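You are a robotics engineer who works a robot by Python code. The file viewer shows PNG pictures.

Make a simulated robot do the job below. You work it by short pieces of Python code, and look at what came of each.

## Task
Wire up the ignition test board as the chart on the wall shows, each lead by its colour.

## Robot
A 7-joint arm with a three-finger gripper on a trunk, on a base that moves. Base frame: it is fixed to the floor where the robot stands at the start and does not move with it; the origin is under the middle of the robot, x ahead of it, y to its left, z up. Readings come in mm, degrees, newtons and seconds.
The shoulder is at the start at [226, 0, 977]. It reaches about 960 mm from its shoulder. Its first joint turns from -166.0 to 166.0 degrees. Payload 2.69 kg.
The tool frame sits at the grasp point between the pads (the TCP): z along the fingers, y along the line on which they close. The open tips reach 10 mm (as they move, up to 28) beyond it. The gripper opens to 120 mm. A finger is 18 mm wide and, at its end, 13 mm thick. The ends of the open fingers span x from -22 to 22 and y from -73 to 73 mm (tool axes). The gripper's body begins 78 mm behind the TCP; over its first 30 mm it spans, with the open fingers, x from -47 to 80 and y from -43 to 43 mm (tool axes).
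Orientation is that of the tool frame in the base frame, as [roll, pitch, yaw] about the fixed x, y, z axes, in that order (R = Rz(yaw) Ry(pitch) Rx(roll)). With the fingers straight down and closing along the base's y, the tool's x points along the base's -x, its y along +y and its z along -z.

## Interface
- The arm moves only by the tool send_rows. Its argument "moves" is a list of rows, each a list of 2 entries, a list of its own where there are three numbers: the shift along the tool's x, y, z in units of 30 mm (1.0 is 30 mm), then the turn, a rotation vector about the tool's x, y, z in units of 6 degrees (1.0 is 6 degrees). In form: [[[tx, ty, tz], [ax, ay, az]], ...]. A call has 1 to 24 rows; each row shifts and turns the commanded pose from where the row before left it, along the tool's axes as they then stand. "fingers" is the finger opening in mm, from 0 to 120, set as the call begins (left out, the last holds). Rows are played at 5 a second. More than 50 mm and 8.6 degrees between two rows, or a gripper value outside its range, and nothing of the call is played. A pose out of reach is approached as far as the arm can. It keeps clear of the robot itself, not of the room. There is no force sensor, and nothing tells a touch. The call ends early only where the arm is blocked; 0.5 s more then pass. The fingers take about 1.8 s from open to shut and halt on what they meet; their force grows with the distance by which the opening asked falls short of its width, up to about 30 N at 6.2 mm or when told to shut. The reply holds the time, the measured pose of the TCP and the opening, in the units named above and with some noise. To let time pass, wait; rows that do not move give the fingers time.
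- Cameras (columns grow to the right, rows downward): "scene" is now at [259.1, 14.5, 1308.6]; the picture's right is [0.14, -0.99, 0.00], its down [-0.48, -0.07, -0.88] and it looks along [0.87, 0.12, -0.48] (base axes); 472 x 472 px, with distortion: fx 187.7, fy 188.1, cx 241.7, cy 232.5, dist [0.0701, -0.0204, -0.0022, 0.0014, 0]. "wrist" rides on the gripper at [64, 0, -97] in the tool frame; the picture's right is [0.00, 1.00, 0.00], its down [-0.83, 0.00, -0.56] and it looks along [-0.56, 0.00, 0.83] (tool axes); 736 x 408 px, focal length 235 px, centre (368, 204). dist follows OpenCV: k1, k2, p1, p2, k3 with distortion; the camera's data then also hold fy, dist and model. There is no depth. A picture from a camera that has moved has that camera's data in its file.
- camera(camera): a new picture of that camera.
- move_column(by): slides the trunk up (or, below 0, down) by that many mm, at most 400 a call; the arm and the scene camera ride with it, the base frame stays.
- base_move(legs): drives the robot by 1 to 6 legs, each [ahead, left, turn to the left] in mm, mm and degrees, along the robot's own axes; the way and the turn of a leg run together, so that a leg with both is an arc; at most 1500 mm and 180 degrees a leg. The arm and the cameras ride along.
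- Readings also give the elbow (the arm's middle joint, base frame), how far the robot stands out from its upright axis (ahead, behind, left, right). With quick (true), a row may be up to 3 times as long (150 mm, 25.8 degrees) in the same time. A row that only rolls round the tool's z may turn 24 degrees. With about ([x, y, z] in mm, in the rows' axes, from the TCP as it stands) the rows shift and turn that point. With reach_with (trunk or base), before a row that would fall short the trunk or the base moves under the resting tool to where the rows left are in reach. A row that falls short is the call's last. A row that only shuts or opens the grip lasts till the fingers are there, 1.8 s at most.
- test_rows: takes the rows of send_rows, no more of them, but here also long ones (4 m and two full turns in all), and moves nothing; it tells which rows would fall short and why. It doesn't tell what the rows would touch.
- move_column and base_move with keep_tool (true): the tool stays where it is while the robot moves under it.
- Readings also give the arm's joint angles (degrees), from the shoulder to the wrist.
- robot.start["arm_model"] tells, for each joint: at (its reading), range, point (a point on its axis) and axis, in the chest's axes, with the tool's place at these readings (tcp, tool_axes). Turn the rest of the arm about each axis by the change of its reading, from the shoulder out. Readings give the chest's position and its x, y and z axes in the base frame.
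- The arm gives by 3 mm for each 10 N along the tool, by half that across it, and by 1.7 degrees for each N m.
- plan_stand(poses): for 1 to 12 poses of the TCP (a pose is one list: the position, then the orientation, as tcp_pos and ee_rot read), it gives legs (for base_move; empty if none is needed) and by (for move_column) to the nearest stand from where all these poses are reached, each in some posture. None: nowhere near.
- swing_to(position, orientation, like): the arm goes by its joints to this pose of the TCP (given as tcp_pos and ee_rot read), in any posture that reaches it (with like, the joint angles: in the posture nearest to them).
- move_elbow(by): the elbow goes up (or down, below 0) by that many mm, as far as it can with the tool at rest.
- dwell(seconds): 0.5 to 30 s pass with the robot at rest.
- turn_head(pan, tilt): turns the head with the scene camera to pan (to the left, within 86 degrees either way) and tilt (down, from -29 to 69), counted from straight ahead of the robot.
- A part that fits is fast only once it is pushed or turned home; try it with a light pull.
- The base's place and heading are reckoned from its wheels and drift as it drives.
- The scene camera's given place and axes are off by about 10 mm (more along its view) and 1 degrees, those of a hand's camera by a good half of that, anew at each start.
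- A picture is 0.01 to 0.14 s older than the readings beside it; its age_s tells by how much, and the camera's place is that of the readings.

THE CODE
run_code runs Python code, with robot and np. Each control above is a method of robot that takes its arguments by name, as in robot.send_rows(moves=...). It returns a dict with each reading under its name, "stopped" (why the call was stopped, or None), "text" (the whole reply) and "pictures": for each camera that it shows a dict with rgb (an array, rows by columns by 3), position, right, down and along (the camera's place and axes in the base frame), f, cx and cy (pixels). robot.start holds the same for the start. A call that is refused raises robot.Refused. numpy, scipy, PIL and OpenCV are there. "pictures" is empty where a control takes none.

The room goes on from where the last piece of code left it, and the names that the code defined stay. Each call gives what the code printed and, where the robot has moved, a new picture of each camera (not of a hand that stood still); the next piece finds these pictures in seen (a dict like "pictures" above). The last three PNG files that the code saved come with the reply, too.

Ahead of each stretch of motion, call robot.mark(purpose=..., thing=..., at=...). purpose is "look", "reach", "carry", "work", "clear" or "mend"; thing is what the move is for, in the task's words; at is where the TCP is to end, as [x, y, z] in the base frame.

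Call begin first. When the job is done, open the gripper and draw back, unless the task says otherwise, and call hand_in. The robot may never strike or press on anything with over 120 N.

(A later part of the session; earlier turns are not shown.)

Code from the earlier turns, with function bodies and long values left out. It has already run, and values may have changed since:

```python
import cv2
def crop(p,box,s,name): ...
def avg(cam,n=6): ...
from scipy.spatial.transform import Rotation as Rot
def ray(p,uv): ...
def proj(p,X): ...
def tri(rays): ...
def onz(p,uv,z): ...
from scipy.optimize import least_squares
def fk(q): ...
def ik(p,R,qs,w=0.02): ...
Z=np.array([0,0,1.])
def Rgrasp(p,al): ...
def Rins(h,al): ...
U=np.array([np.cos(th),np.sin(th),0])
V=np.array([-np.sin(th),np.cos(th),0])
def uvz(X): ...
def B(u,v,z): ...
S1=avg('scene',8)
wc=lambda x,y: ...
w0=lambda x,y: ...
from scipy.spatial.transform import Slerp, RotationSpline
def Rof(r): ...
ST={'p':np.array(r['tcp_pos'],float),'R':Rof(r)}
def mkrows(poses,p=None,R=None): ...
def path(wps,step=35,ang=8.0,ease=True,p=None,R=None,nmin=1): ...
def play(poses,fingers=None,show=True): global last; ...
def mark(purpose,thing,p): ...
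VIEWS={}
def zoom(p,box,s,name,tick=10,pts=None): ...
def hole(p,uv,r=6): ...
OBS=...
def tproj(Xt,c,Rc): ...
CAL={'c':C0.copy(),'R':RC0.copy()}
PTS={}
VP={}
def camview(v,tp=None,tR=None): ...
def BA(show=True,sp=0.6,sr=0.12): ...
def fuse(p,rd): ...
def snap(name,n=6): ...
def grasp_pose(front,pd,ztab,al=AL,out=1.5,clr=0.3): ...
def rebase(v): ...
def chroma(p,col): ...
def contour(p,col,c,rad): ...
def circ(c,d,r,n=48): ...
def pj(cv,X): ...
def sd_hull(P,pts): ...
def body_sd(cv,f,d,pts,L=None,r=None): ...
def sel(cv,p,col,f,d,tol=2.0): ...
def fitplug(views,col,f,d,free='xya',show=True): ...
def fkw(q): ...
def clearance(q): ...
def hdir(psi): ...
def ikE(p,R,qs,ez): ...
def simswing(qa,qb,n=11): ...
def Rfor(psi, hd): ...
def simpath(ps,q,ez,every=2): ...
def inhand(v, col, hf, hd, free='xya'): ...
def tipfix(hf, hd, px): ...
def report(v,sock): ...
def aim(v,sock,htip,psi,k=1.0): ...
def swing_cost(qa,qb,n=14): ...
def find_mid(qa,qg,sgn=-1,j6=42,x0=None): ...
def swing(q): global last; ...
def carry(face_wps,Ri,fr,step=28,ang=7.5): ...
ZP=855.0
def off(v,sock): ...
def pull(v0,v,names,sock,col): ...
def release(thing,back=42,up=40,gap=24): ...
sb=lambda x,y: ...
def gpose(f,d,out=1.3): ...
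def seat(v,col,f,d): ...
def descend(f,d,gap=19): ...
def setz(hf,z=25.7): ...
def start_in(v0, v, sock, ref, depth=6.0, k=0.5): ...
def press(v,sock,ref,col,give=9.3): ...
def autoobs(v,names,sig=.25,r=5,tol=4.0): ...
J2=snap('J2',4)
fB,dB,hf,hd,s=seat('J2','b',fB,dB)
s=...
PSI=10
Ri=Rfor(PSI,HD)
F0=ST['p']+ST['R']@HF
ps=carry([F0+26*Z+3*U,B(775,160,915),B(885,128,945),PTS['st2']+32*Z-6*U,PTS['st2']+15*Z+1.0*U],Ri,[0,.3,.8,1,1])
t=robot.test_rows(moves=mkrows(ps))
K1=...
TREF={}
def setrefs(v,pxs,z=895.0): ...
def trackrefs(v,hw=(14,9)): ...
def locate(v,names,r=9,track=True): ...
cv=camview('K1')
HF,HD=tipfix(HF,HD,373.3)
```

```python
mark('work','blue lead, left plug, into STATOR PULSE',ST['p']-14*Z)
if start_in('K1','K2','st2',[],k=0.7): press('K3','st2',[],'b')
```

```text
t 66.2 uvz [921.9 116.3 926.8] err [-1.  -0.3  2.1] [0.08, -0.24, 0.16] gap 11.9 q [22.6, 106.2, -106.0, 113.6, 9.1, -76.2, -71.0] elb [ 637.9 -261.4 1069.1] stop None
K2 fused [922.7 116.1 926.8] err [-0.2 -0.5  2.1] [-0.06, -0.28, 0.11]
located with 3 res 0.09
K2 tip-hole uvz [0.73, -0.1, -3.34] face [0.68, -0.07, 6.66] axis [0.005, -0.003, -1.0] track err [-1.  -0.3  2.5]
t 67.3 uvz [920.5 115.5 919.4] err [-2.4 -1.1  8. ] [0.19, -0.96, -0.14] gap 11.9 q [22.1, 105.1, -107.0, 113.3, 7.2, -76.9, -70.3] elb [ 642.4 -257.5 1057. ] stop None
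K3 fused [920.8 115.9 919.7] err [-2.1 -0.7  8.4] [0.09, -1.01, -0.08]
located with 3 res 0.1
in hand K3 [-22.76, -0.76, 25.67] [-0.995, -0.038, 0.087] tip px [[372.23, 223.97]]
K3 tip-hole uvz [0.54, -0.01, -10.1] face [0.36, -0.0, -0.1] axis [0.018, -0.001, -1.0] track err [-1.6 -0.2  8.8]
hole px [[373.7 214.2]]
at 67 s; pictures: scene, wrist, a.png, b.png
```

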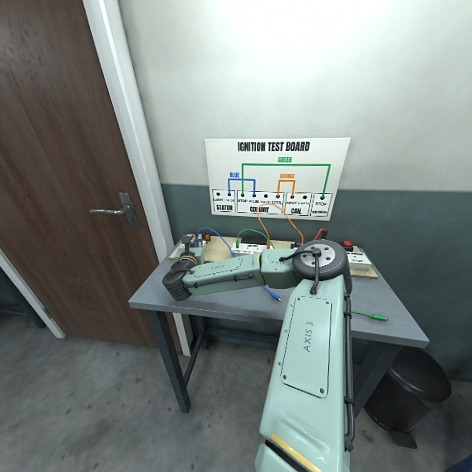

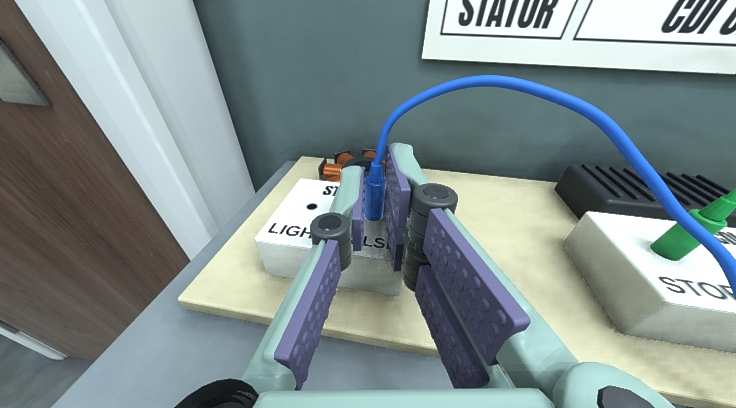

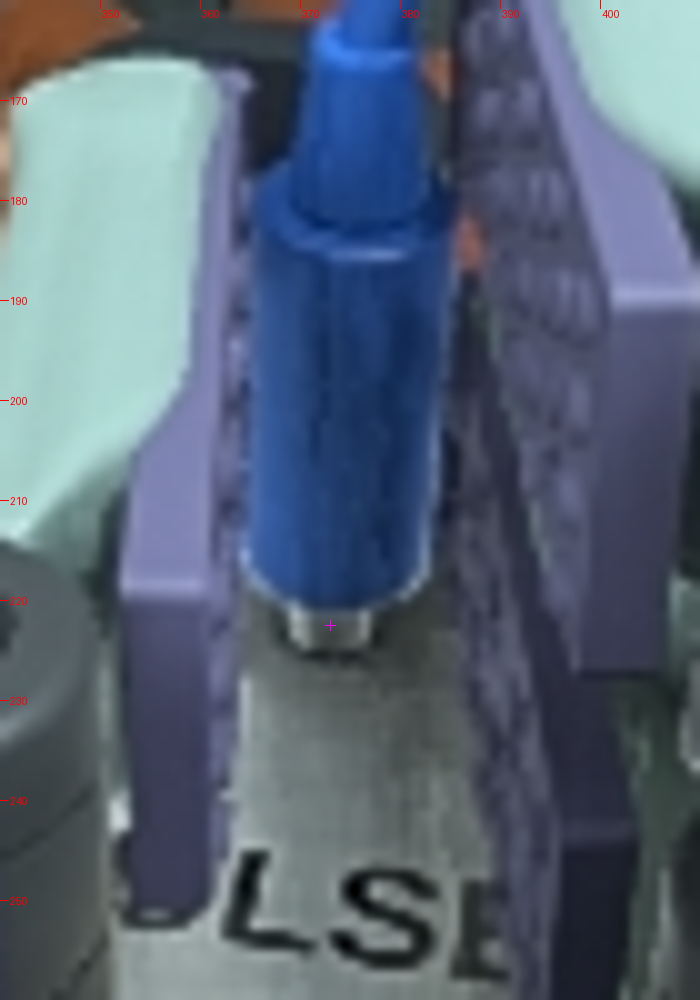

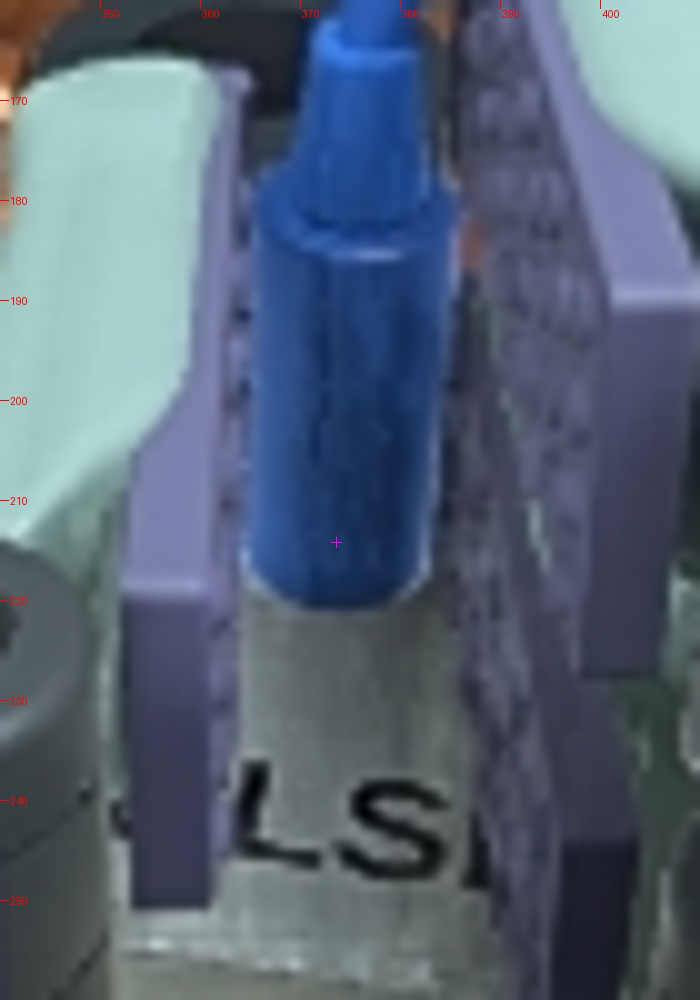

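```python
rise=pull('K3','K4',['st1'],'st2','b');print('rise',rise)
if rise<0.6:
    release('blue lead, left plug',back=48,up=40)
    L1=snap('L1');locate('L1',['c2'],track=False)
    zoom(L1,(330,160,410,260),9,'a.png',pts=pj(camview('L1'),circ(PTS['st2'],Z,6,8)))
    S=avg('scene');crop(S,(135,180,410,340),5,'b.png')
```

```text
t 68.2 uvz [923.8 115.3 920.6] err [ 0.9 -1.3 -1.9] [-0.06, 0.47, 0.05] gap 11.9 q [22.5, 105.8, -106.1, 113.5, 9.3, -76.1, -71.2] elb [ 637.8 -258.5 1066.4] stop None
K4 fused [923.5 115.5 920.5] err [ 0.6 -1.1 -2. ] [-0.2, 0.41, 0.05]
located with 4 res 1.05
in hand K4 [-23.0, -0.7, 25.69] [-0.996, -0.034, 0.087] tip px [[372.39, 224.24]]
K4 tip-hole uvz [0.59, 0.06, -9.86] face [0.64, 0.1, 0.14] axis [-0.005, -0.004, -1.0] track err [-0.8 -0.1 -1.6]
rise 0.2380108591090675
t 69.0 uvz [922.3 117.1 922.8] err [-0.6  0.5  1.8] [0.06, -0.03, -0.05] gap 23.6 q [22.5, 105.7, -106.2, 113.7, 8.9, -76.4, -71.1] elb [ 640.7 -259.3 1066. ] stop None
t 70.5 uvz [874.  108.5 960.9] err [-1.6  0.1 -1.6] [0.01, 0.17, -0.05] gap 23.6 q [26.4, 106.9, -99.0, 122.7, 13.1, -82.4, -75.3] elb [ 628.7 -281.2 1079.3] stop None
L1 fused [874.3 108.  960.7] err [-1.3 -0.3 -1.8] [-0.1, 0.18, 0.01]
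located with 1 res 0.01
at 70 s; pictures: scene, wrist, a.png, b.png
```

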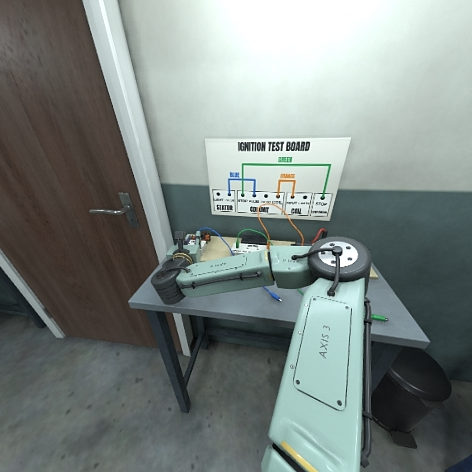

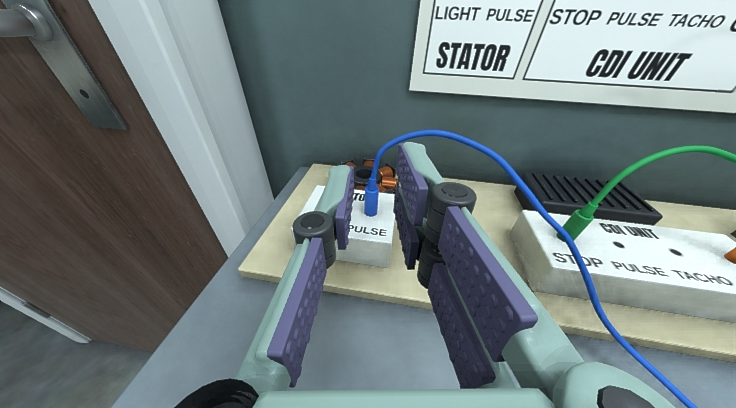

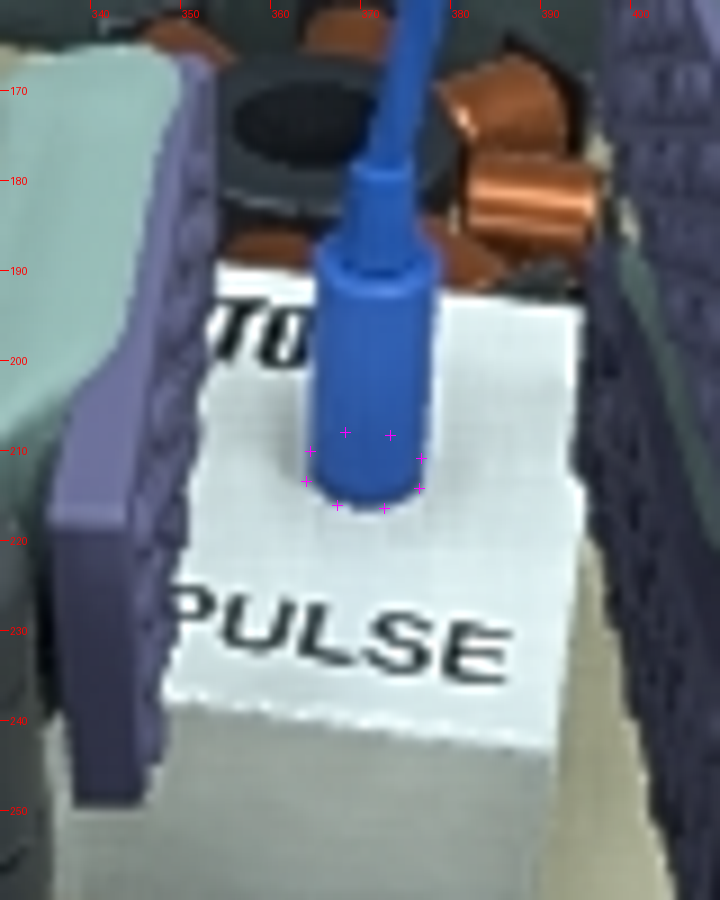

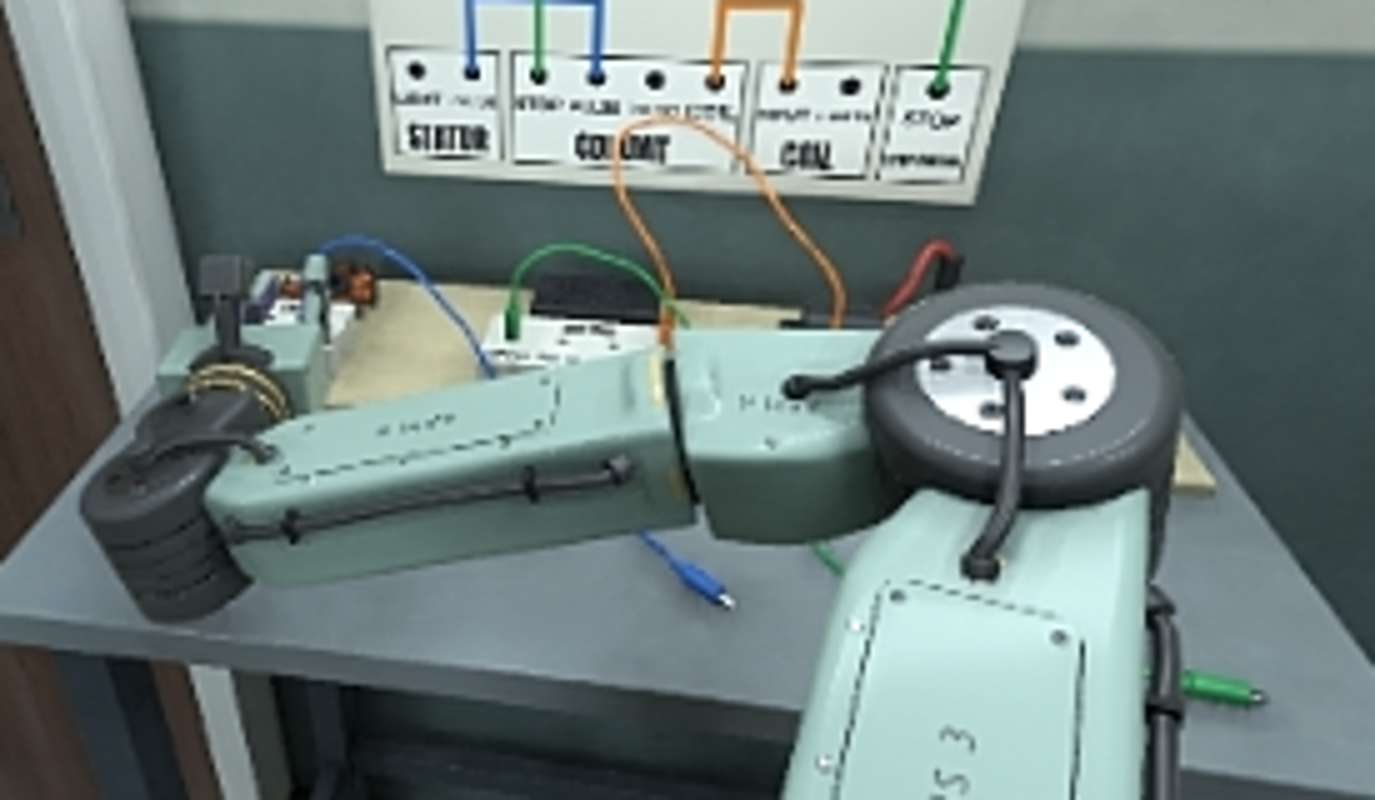

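```python
sb=lambda x,y:(135+x/5,180+y/5)
print('gR',uvz(onz(S,sb(1253,695),866)),uvz(onz(S,sb(1190,681),866)),'was',uvz(onz(S1,(135+1500/6,220+584/6),866)),uvz(onz(S1,(135+1430/6,220+572/6),866)),'true rear',uvz(PTS['gRr']))
print('bR',uvz(onz(S,sb(720,596),866)),uvz(onz(S,sb(690,571),866)))
fR=B(724,-473,ZP);dR=-V-0.1*U;dR/=np.linalg.norm(dR)
G,Rg=gpose(fR,dR)
qn=np.array(last['joint angles'])
qb=ikE(G+45*Z,Rg,np.array([85,105,-75,100,-80,100,-65.]),1100);print(qb)
simswing(qn,qb)
```

```text
gR [ 723.1 -467.7  866. ] [ 726.8 -440.   866. ] was [ 726.8 -467.7  866. ] [ 728.5 -441.1  866. ] true rear [ 730.3 -444.5  855.6]
bR [ 745.1 -197.6  866. ] [ 761.7 -180.3  866. ]
[ 83.2 108.8 -80.1  95.9 -74.8  99.2 -69.4]
0.0 tcp [873.1 107.4 960. ] z [0.98, 0.17, -0.09] x [0.09, 0.04, 1.0] wrist [642.1  67.3 981.4]
0.1 tcp [895.4 122.4 997.6] z [0.93, 0.38, 0.0] x [-0.01, 0.01, 1.0] wrist [677.2  34.1 996.9]
0.2 tcp [ 903.3  126.2 1028.7] z [0.83, 0.56, 0.07] x [-0.11, 0.04, 0.99] wrist [ 708.2   -4.6 1013. ]
0.3 tcp [ 901.   117.3 1044.3] z [0.71, 0.7, 0.06] x [-0.2, 0.12, 0.97] wrist [ 734.4  -48.4 1029.9]
0.4 tcp [ 893.9   93.2 1040.2] z [0.59, 0.81, -0.03] x [-0.28, 0.24, 0.93] wrist [ 754.9  -96.6 1047.2]
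0.5 tcp [ 886.3   50.1 1017.9] z [0.5, 0.84, -0.2] x [-0.33, 0.4, 0.85] wrist [ 769.  -148.4 1065.1]
0.6 tcp [878.6 -15.8 983.9] z [0.44, 0.79, -0.42] x [-0.35, 0.58, 0.74] wrist [ 776.2 -202.9 1083.3]
0.7 tcp [ 866.4 -105.6  948.1] z [0.38, 0.65, -0.65] x [-0.3, 0.76, 0.58] wrist [ 776.  -259.1 1101.9]
0.8 tcp [ 841.8 -215.2  921.1] z [0.31, 0.43, -0.85] x [-0.21, 0.9, 0.38] wrist [ 768.  -316.  1120.6]
0.9 tcp [ 796.7 -334.3  911.3] z [0.19, 0.16, -0.97] x [-0.07, 0.99, 0.15] wrist [ 752.2 -372.4 1139.3]
1.0 tcp [ 726.6 -447.5  923.6] z [-0.01, -0.09, -1.0] x [0.1, 0.99, -0.09] wrist [ 728.6 -427.1 1158.1]
at 70 s; pictures: none, as the robot has not moved
```

```python
def swing_cost(qa,qb,n=16):
    P=[];pen=0
    for s in np.linspace(0,1,n):
        a,b,pts,_=fkw(qa+(qb-qa)*s); P.append(a)
        if s>0.25:
            for c in ([-22,0,28],[22,0,28]):
                t=uvz(a+b@c)
                # leads fall from z 990 at u 920 to the table at u 820
                pen+=max(0,min(t[0]-770,1040-t[2],(t[0]-770)*1.2+895-t[2]))**2+max(0,895-t[2])**2+max(0,t[0]-905)**2
    P=np.array(P); return np.linalg.norm(np.diff(P,axis=0),axis=1).sum(),pen
qm=find_mid(qn,qb,sgn=1,j6=60,x0=np.array([90,110,-75,120,-60,80,-70.]));print(qm,uvz(fkw(qm)[2][3]))
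simswing(qn,qm)
```

```text
[100.1 110.  -72.9 123.9 -73.7  62.8 -61.7] [ 277.2 -493.5 1111.1]
0.0 tcp [873.1 107.4 960. ] z [0.98, 0.17, -0.09] x [0.09, 0.04, 1.0] wrist [642.1  67.3 981.4]
0.1 tcp [ 886.4  105.8 1001.3] z [0.94, 0.34, 0.01] x [-0.01, -0.01, 1.0] wrist [664.8  26.5 997.8]
0.2 tcp [ 886.1   97.7 1038.3] z [0.87, 0.49, 0.1] x [-0.11, -0.01, 0.99] wrist [ 682.   -16.9 1014.1]
0.3 tcp [ 875.2   83.7 1063.7] z [0.77, 0.62, 0.14] x [-0.21, 0.04, 0.98] wrist [ 693.4  -62.1 1030.4]
0.4 tcp [ 858.1   63.  1072.9] z [0.68, 0.73, 0.11] x [-0.3, 0.13, 0.95] wrist [ 698.9 -108.3 1046.6]
0.5 tcp [ 839.8   33.6 1064.9] z [0.6, 0.8, 0.01] x [-0.37, 0.27, 0.89] wrist [ 698.3 -154.5 1062.7]
0.6 tcp [ 823.4   -8.3 1042.1] z [0.56, 0.81, -0.16] x [-0.4, 0.43, 0.81] wrist [ 691.7 -200.  1078.6]
0.7 tcp [ 808.9  -66.2 1010.3] z [0.55, 0.75, -0.36] x [-0.39, 0.61, 0.69] wrist [ 679.3 -243.8 1094.4]
0.8 tcp [ 792.9 -142.1  977.1] z [0.56, 0.61, -0.56] x [-0.33, 0.79, 0.52] wrist [ 661.4 -285.1 1110. ]
0.9 tcp [ 768.9 -234.1  950.8] z [0.55, 0.38, -0.74] x [-0.21, 0.93, 0.31] wrist [ 638.5 -323.3 1125.3]
1.0 tcp [ 729.7 -336.2  938.2] z [0.5, 0.09, -0.86] x [-0.04, 1.0, 0.08] wrist [ 611.1 -357.5 1140.3]
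at 70 s; pictures: none, as the robot has not moved
```

```python
fR=B(725.5,-470.5,ZP);dR=-V-0.11*U;dR/=np.linalg.norm(dR)
G,Rg=gpose(fR,dR)
mark('reach','green lead, right plug',G)
swing(qm)
ps=path([(G+42*Z+30*V,Slerp([0,1],Rot.from_matrix([ST['R'],Rg]))(.8).as_matrix()),(G+22*Z,Rg)],step=25)
t=robot.test_rows(moves=mkrows(ps));print(len(ps),t['text'])
if t['text'].startswith('every row') and not last['stopped'] and last['joint angles'][5]>0:
    play(ps,fingers=24)
    M1=snap('M1');TREF.clear();locate('M1',['stop','earth'],12)
    fR,dR=fitplug(['M1'],'g',fR,dR,'xya');fitplug(['M1'],'g',fR,dR,'xyza')
    zoom(M1,(310,100,470,250),7,'a.png',pts=pj(camview('M1'),[fR,fR-25*dR,fR+10*dR]))
```

```text
swing t 74.3 [ 730.1 -337.   938. ] err [ 0.3 -0.8 -0.2] q [100.0, 109.4, -72.7, 123.9, -74.2, 63.6, -61.6] elb [ 280.6 -492.6 1106.2] None
6 every row is in reach
t 75.9 uvz [ 728.5 -447.   901.3] err [ 0.2 -2.   0.7] [-0.1, 0.01, -0.12] gap 23.6 q [83.5, 108.7, -83.0, 97.5, -75.3, 96.0, -68.3] elb [ 374.4 -490.6 1099. ] stop None
M1 fused [ 728.4 -447.2  900.9] err [ 0.1 -2.2  0.3] [-0.09, -0.03, 0.05]
front [724.19, -468.92, 855.0] dir [-0.109, -0.994, 0.0] L 24.9 r 5.9 rms 0.21 mean -0.27 [180]
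front [724.04, -471.02, 852.0] dir [-0.11, -0.994, 0.0] L 24.9 r 5.9 rms 0.24 mean -0.04 [182]
at 76 s; pictures: scene, wrist, a.png
```

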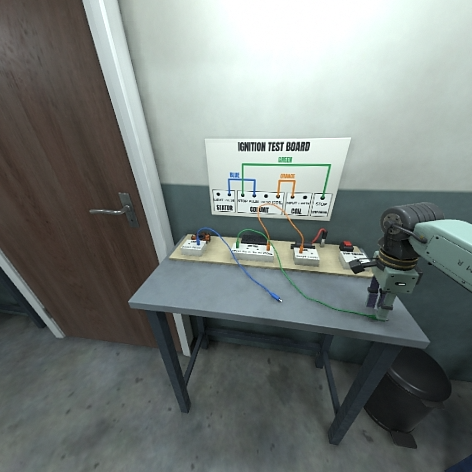

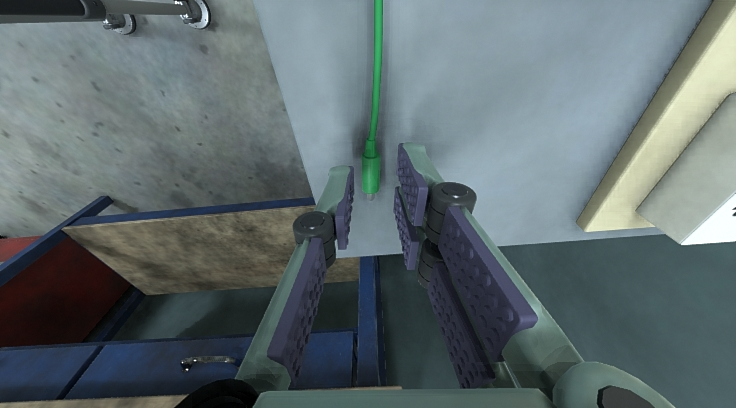

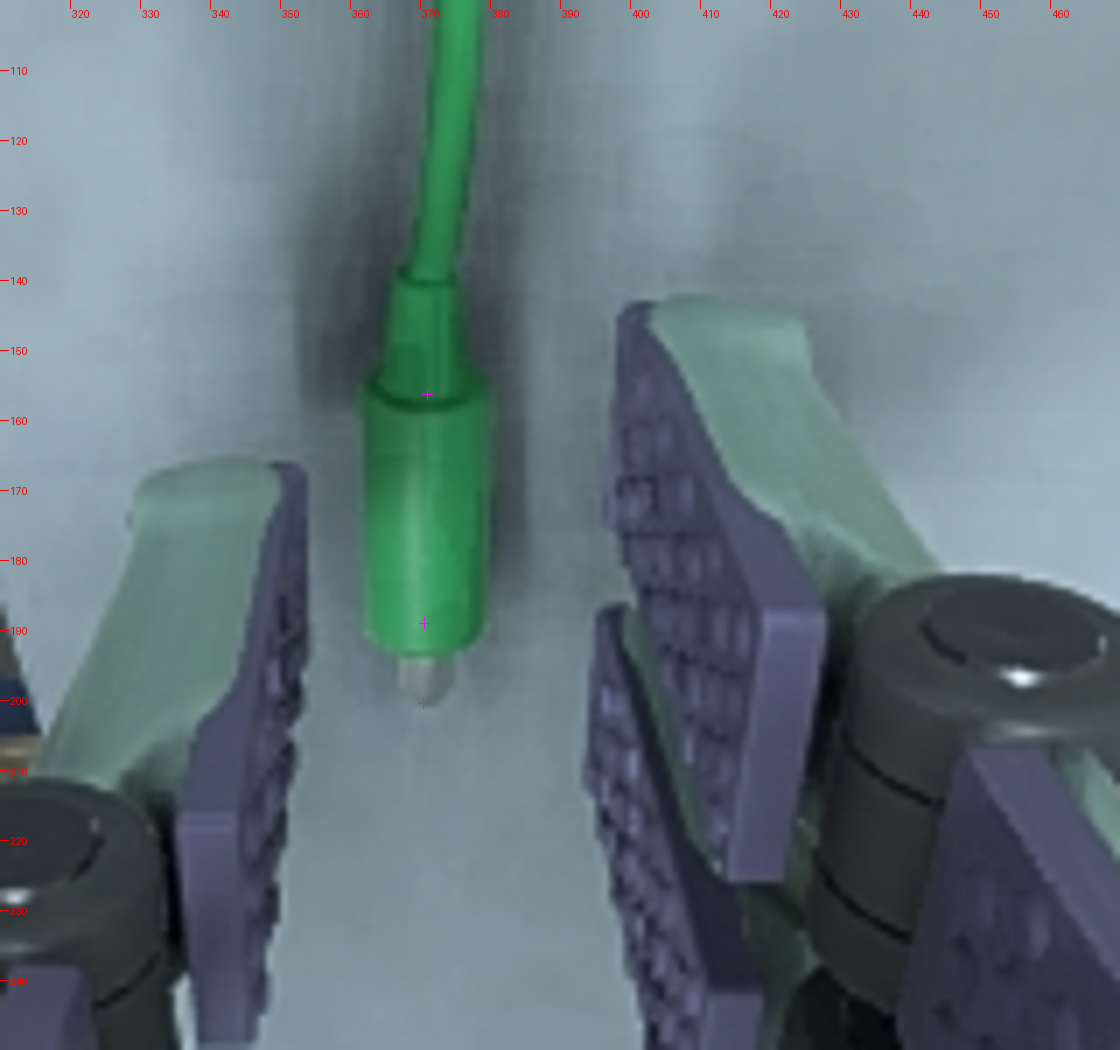

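```python
descend(fR+1.0*V-0.5*U,dR,20)
M2=snap('M2',4);VP['M2']=(M2['tp'],M2['tR'])
fR,dR,hf,hd,s=seat('M2','g',fR,dR)
zoom(M2,(310,100,470,250),6,'a.png')
if 25.6<s<28.6 and VP['M2'][0][2]<880 and abs(hf[1])<2.8:
    play([(ST['p'],ST['R'])],fingers=0)
    M3=snap('M3',4);VP['M3']=(M3['tp'],M3['tR'])
    _,_,HF,HD,s=seat('M3','g',fR,dR)
    zoom(M3,(310,100,470,250),6,'b.png')
```

```text
t 76.9 uvz [ 725.4 -442.1  880.5] err [-1.1 -0.   3.6] [-0.21, -0.08, -0.11] gap 19.6 q [83.9, 107.3, -84.5, 100.0, -76.8, 94.1, -66.7] elb [ 373.1 -497.3 1088.7] stop None
M2 fused [ 725.  -442.3  879.7] err [-1.5 -0.2  2.8] [-0.17, -0.08, 0.06]
front [723.04, -469.85, 855.0] dir [-0.104, -0.995, 0.0] L 24.9 r 5.9 rms 0.17 mean -0.15 [188]
M2 z 879.7 hf [-25.3   1.   27. ] [-0.996, 0.004, 0.09] s 27.6
t 77.7 uvz [ 726.5 -442.8  879.7] err [ 0.  -0.8  2.8] [0.03, -0.61, -0.17] gap 12.1 q [84.2, 107.1, -84.4, 100.3, -77.0, 93.6, -66.5] elb [ 373.5 -497.6 1090. ] stop None
M3 fused [ 726.4 -442.2  878.9] err [-0.1 -0.2  2. ] [-0.01, -0.64, -0.08]
front [723.24, -469.73, 855.0] dir [-0.143, -0.99, 0.0] L 24.9 r 5.9 rms 0.21 mean 0.03 [195]
M3 z 878.9 hf [-25.5  -0.4  26.2] [-0.996, -0.033, 0.086] s 27.7
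at 78 s; pictures: scene, wrist, a.png, b.png
```

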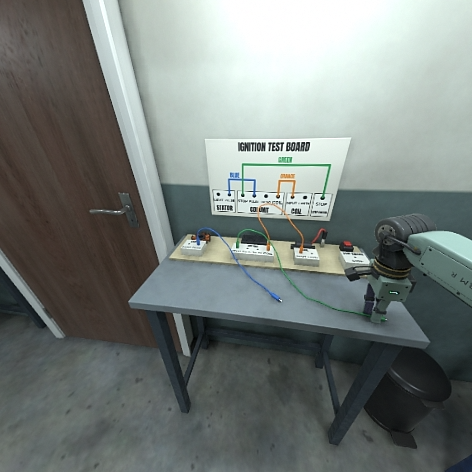

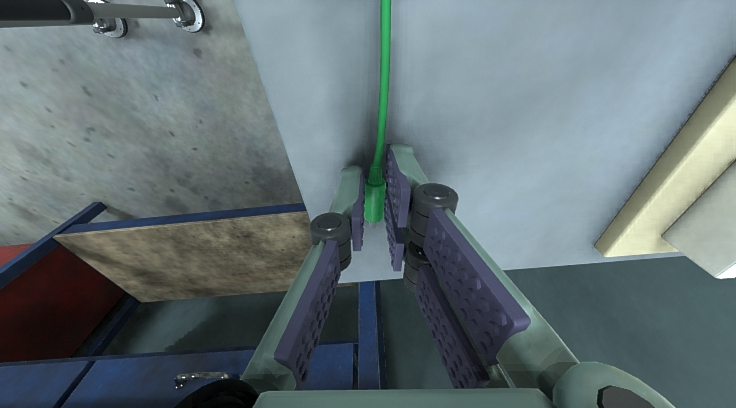

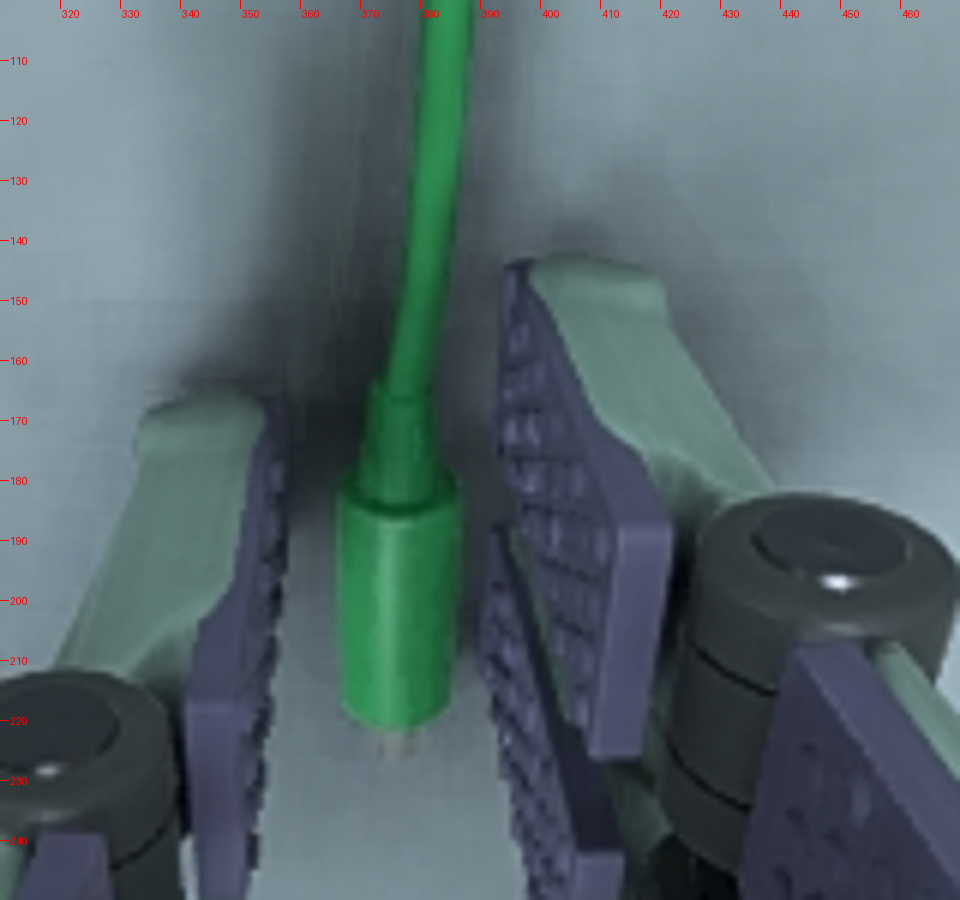

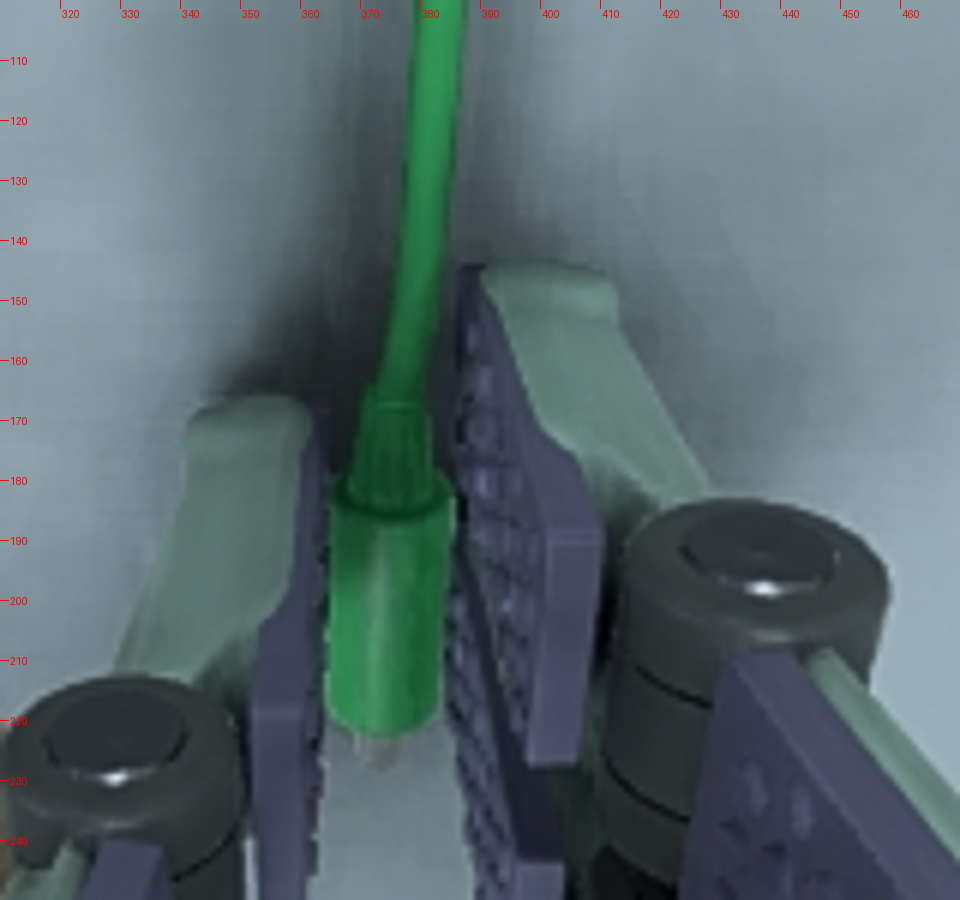

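```python
HF=setz(HF);print(HF)
PSI=22
Ri=Rfor(PSI,HD);F0=ST['p']+ST['R']@HF
SP=PTS['stop'].copy();SP[2]=895.0
ps=carry([F0+26*Z+3*U+2*V,B(785,-455,915),B(885,-458,948),SP+38*Z-6*U,SP+21*Z+0.5*U],Ri,[0,.3,.8,1,1])
t=robot.test_rows(moves=mkrows(ps));print(len(ps),t['text']);simpath(ps,last['joint angles'],(1090,900),3)
if t['text'].startswith('every row'):
    mark('carry','green lead, right plug, to STOP SWITCH STOP',SP-Ri@HF)
    play(ps)
    N1=snap('N1');print(np.round(pj(camview('N1'),[PTS[n] for n in ['stop','earth','c3']]),1).tolist(),clearance(last['joint angles']))
    zoom(N1,(340,160,410,260),10,'a.png')
    S=avg('scene');crop(S,(135,180,410,340),5,'b.png')
```

```text
[-25.2  -0.4  25.7]
17 every row is in reach
0 [ 727.9 -440.8  893.4] [ 83.2 107.4 -82.7  98.6 -76.3  96.3 -67. ] low 864 clr 272
3 [ 759.8 -437.1  934.4] [ 83.5 100.5 -72.7  92.  -73.   95.2 -62.2] low 901 clr 288
6 [ 800.  -442.9  955.8] [ 84.5  94.4 -68.   87.5 -69.   85.4 -57.2] low 917 clr 275
9 [ 834.1 -451.8  973.3] [ 87.   88.6 -66.8  87.1 -64.3  71.  -52.4] low 935 clr 250
12 [ 871.4 -461.9  980.5] [ 89.1  83.2 -69.9  88.8 -58.6  51.5 -49.6] low 947 clr 204
15 [ 915.7 -473.3  956.1] [ 88.7  78.2 -78.   88.8 -45.2  29.2 -57.5] low 915 clr 122
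16 [ 919.8 -473.1  943.3] [ 87.9  76.3 -77.6  88.1 -46.9  29.6 -58. ] low 902 clr 109
t 81.6 uvz [ 920.4 -473.1  945.6] err [ 0.6 -0.   2.3] [-0.03, 0.17, -0.12] gap 12.1 q [84.7, 67.1, -66.3, 87.8, -65.3, 38.0, -48.0] elb [ 367.6 -490.8  853.2] stop None
N1 fused [ 920.8 -472.9  944.8] err [1.  0.2 1.5] [-0.14, 0.08, -0.04]
[[371.3, 241.4], [213.5, 190.2], [73.7, 145.3]] 102.48237097724464
at 82 s; pictures: scene, wrist, a.png, b.png
```

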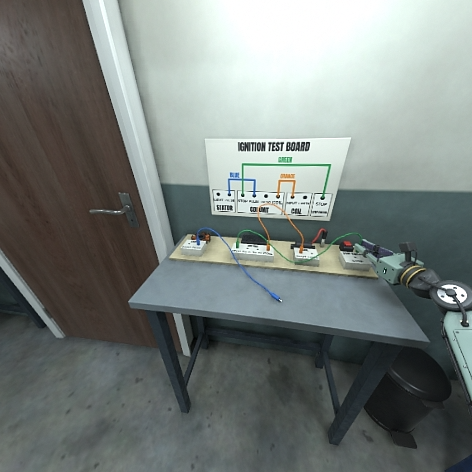

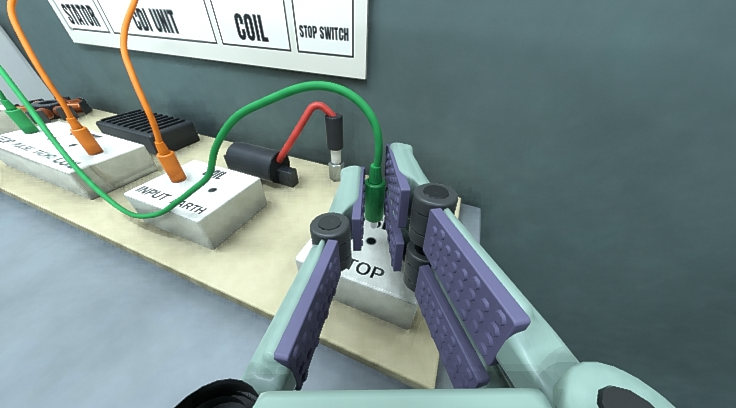

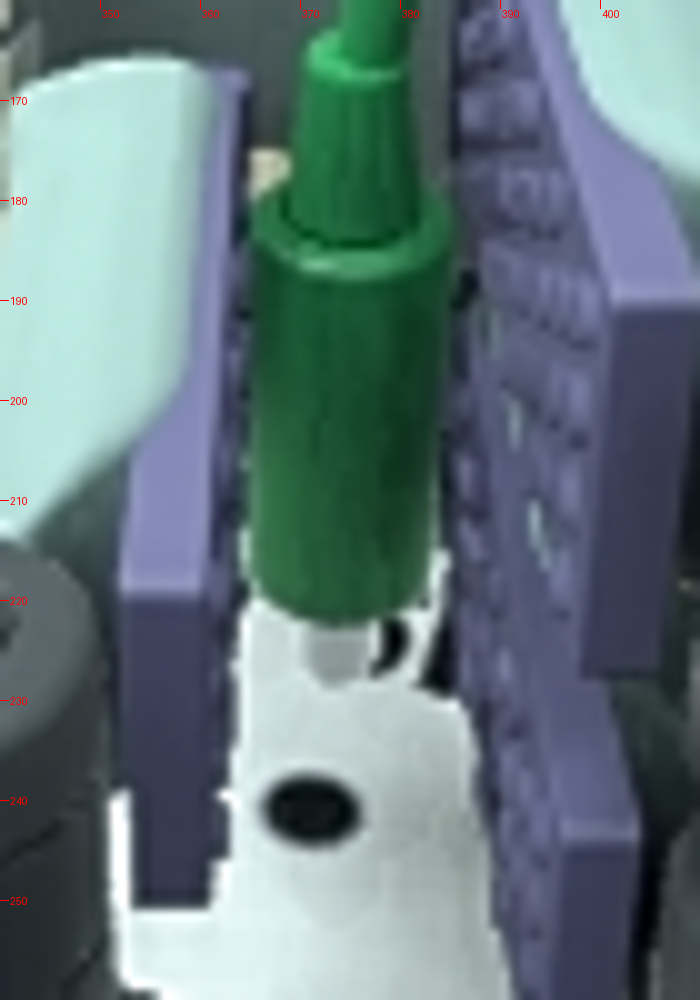

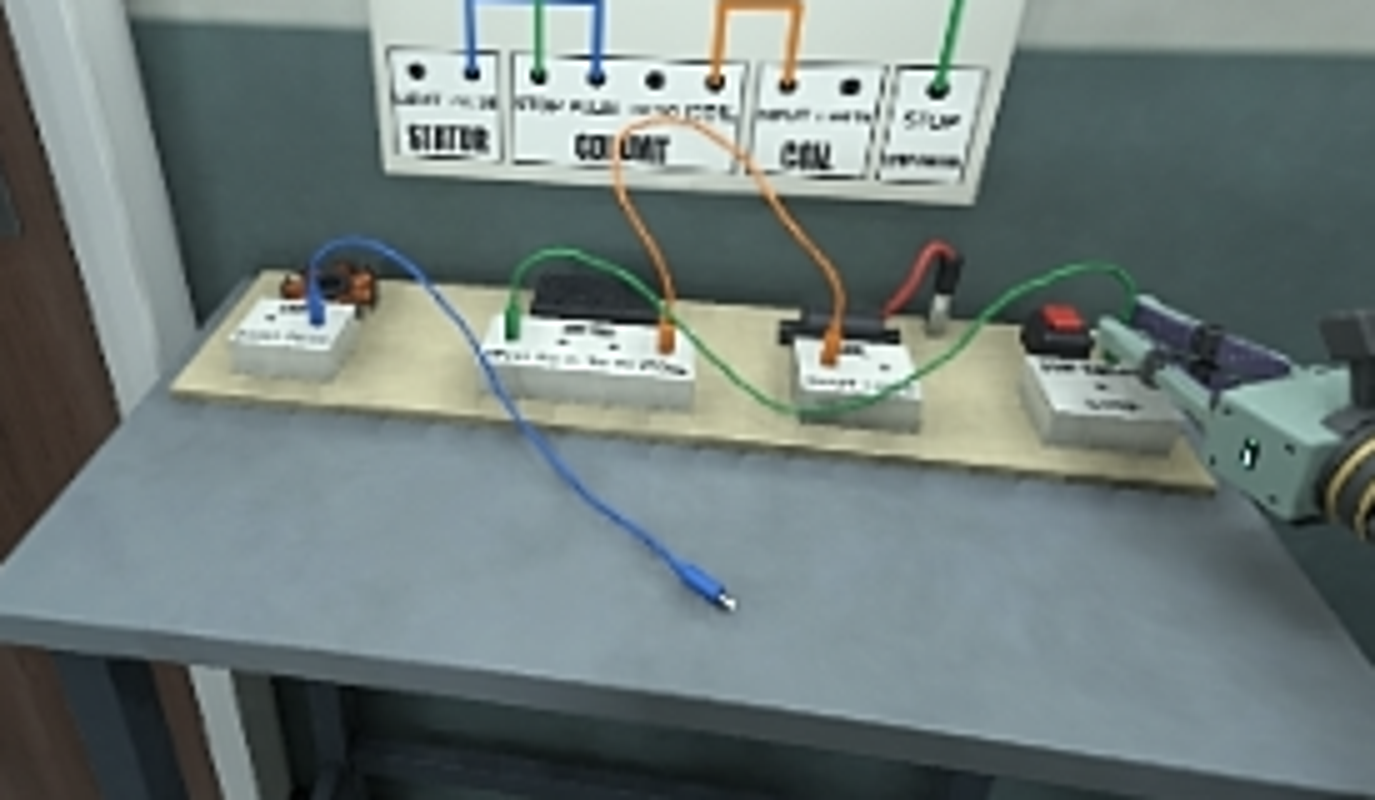

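```python
for v in list(OBS):
    if v in ('G2','G3','H2','H3','H4','I1','K1','K2','K3','K4','L1','M1','F1','B3','B4','B5','B6','B7','A4'): OBS.pop(v)
OBS['N1']={'stop':(*hole(N1,(371.2,241),7),.2),'earth':(*hole(N1,(213,190),5),.25)}
BA(False,.7,.15);print([(n,uvz(PTS[n])) for n in ['stop','earth','in','c2']])
HF,HD=inhand('N1','g',HF,HD);HF=np.array([-24.5,HF[1],25.7]);HF,HD=tipfix(HF,HD,373.4);print(HF,np.round(HD,3).tolist())
report('N1','stop')
play(path([aim('N1','stop',3.5,PSI,.5)],step=7))
N2=snap('N2');locate('N2',['earth'],5)
print(pj(camview('N2'),PTS['stop']))
zoom(N2,(340,160,410,260),10,'a.png')
```

```text
cam [0.05, -5.22, 4.4, 0.07, 0.53, 0.23] sd [0.32, 0.26, 0.37, 0.12, 0.09, 0.07] fo [0.2 0.2] zt [ 8.4 26.4 26.4] [0.4 0.6 0.7] cost 21.1
[('stop', array([ 941.9, -464.9,  895.5])), ('earth', array([ 943.1, -319.9,  895. ])), ('in', array([ 943.4, -279.9,  894.9])), ('c2', array([944.4, -79.6, 894.6]))]
in hand N1 [-24.14, -0.11, 25.61] [-0.996, -0.005, 0.086] tip px [[373.68, 225.78]]
[-24.5  -0.3  25.7] [-0.996, -0.011, 0.086]
N1 tip-hole uvz [1.16, -0.25, 12.37] face [1.09, -0.02, 22.37] axis [0.007, -0.023, -1.0] track err [ 1.2 -0.   1.2]
t 82.4 uvz [ 919.2 -474.1  934.8] err [-0.4 -0.4 -0.2] [-0.26, -0.13, -0.11] gap 12.1 q [84.9, 65.8, -66.5, 87.8, -65.0, 38.0, -48.5] elb [ 366.7 -487.   841.4] stop None
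N2 fused [ 920. -474.  935.] err [ 0.4 -0.3 -0. ] [-0.34, -0.22, -0.07]
located with 1 res 0.08
[[370.9 227.8]]
at 82 s; pictures: scene, wrist, a.png
```

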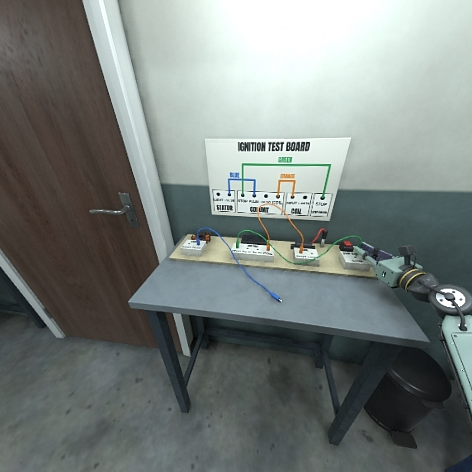

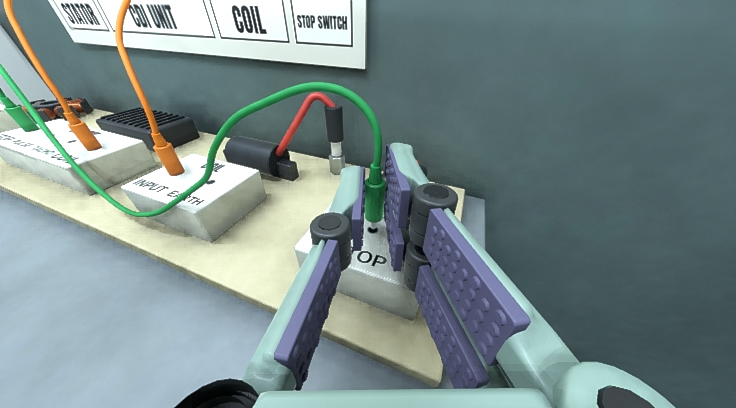

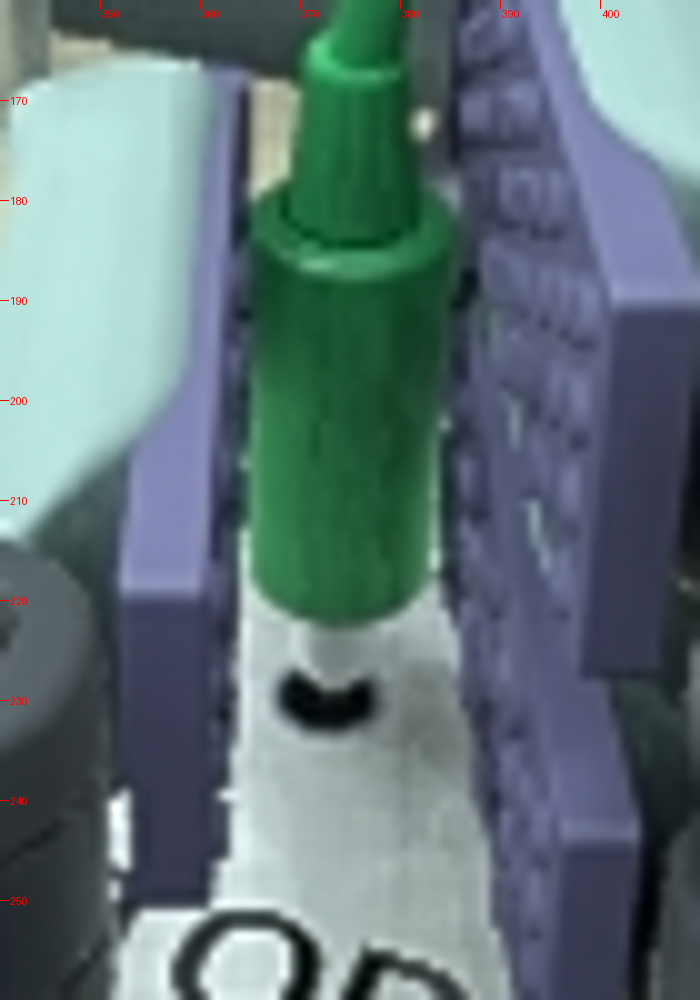

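```python
PTS['stop']=onz(camview('N1'),OBS['N1']['stop'][:2],895.1)
OBS['N2']={'stop':(372.8,229.6,.2)}
setrefs('N1',[(150,195)],895.0)
locate('N2',[]);report('N2','stop')
setrefs('N2',[(150,187)],895.0)
_tr=trackrefs
def trackrefs(v):
    out=_tr(v)
    keep=dict(TREF);TREF.clear();TREF.update(EXTRA);out+=_tr(v,(7,6));TREF.clear();TREF.update(keep);return out
EXTRA={'e0':('N2',onz(camview('N2'),(368,259),895.1))}
if np.hypot(*off('N2','stop')[:2])<1.8:
    mark('work','green lead, right plug, into STOP SWITCH STOP',ST['p']-13*Z)
    if start_in('N2','N3','stop',[],k=0.7): press('N4','stop',[],'g')
```

```text
located with 2 res 0.03
N2 tip-hole uvz [-0.62, -0.5, 2.96] face [-0.67, -0.46, 12.96] axis [0.004, -0.004, -1.0] track err [ 0.1 -0.2 -0.3]
t 83.3 uvz [ 920.5 -473.6  928.8] err [ 0.3 -0.4  3.1] [-0.24, -0.48, -0.1] gap 12.1 q [84.8, 64.8, -66.6, 87.7, -65.1, 37.8, -49.7] elb [ 365.4 -481.9  835.7] stop None
N3 fused [ 920.5 -474.1  928.4] err [ 0.3 -0.8  2.7] [-0.3, -0.6, -0.11]
located with 2 res 0.07
N3 tip-hole uvz [0.51, -0.1, -3.68] face [0.39, -0.06, 6.32] axis [0.011, -0.004, -1.0] track err [ 0.3 -0.2  2.2]
t 84.3 uvz [ 920.5 -472.9  920.9] err [0.3 0.3 8.5] [-0.14, -1.27, -0.49] gap 12.1 q [84.8, 63.3, -66.5, 87.6, -65.0, 37.5, -51.3] elb [ 364.1 -483.1  828.7] stop None
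N4 fused [ 921.2 -473.2  920.6] err [1.  0.1 8.2] [-0.26, -1.35, -0.4]
lost t0 0.78
located with 1 res 0.03
in hand N4 [-24.06, -0.37, 25.66] [-0.996, -0.028, 0.086] tip px [[372.96, 225.64]]
N4 tip-hole uvz [1.17, 0.22, -11.03] face [0.93, 0.25, -1.03] axis [0.024, -0.003, -1.0] track err [0.5 0.1 7.8]
hole px [[373.7 215.5]]
at 84 s; pictures: scene, wrist, a.png, b.png
```

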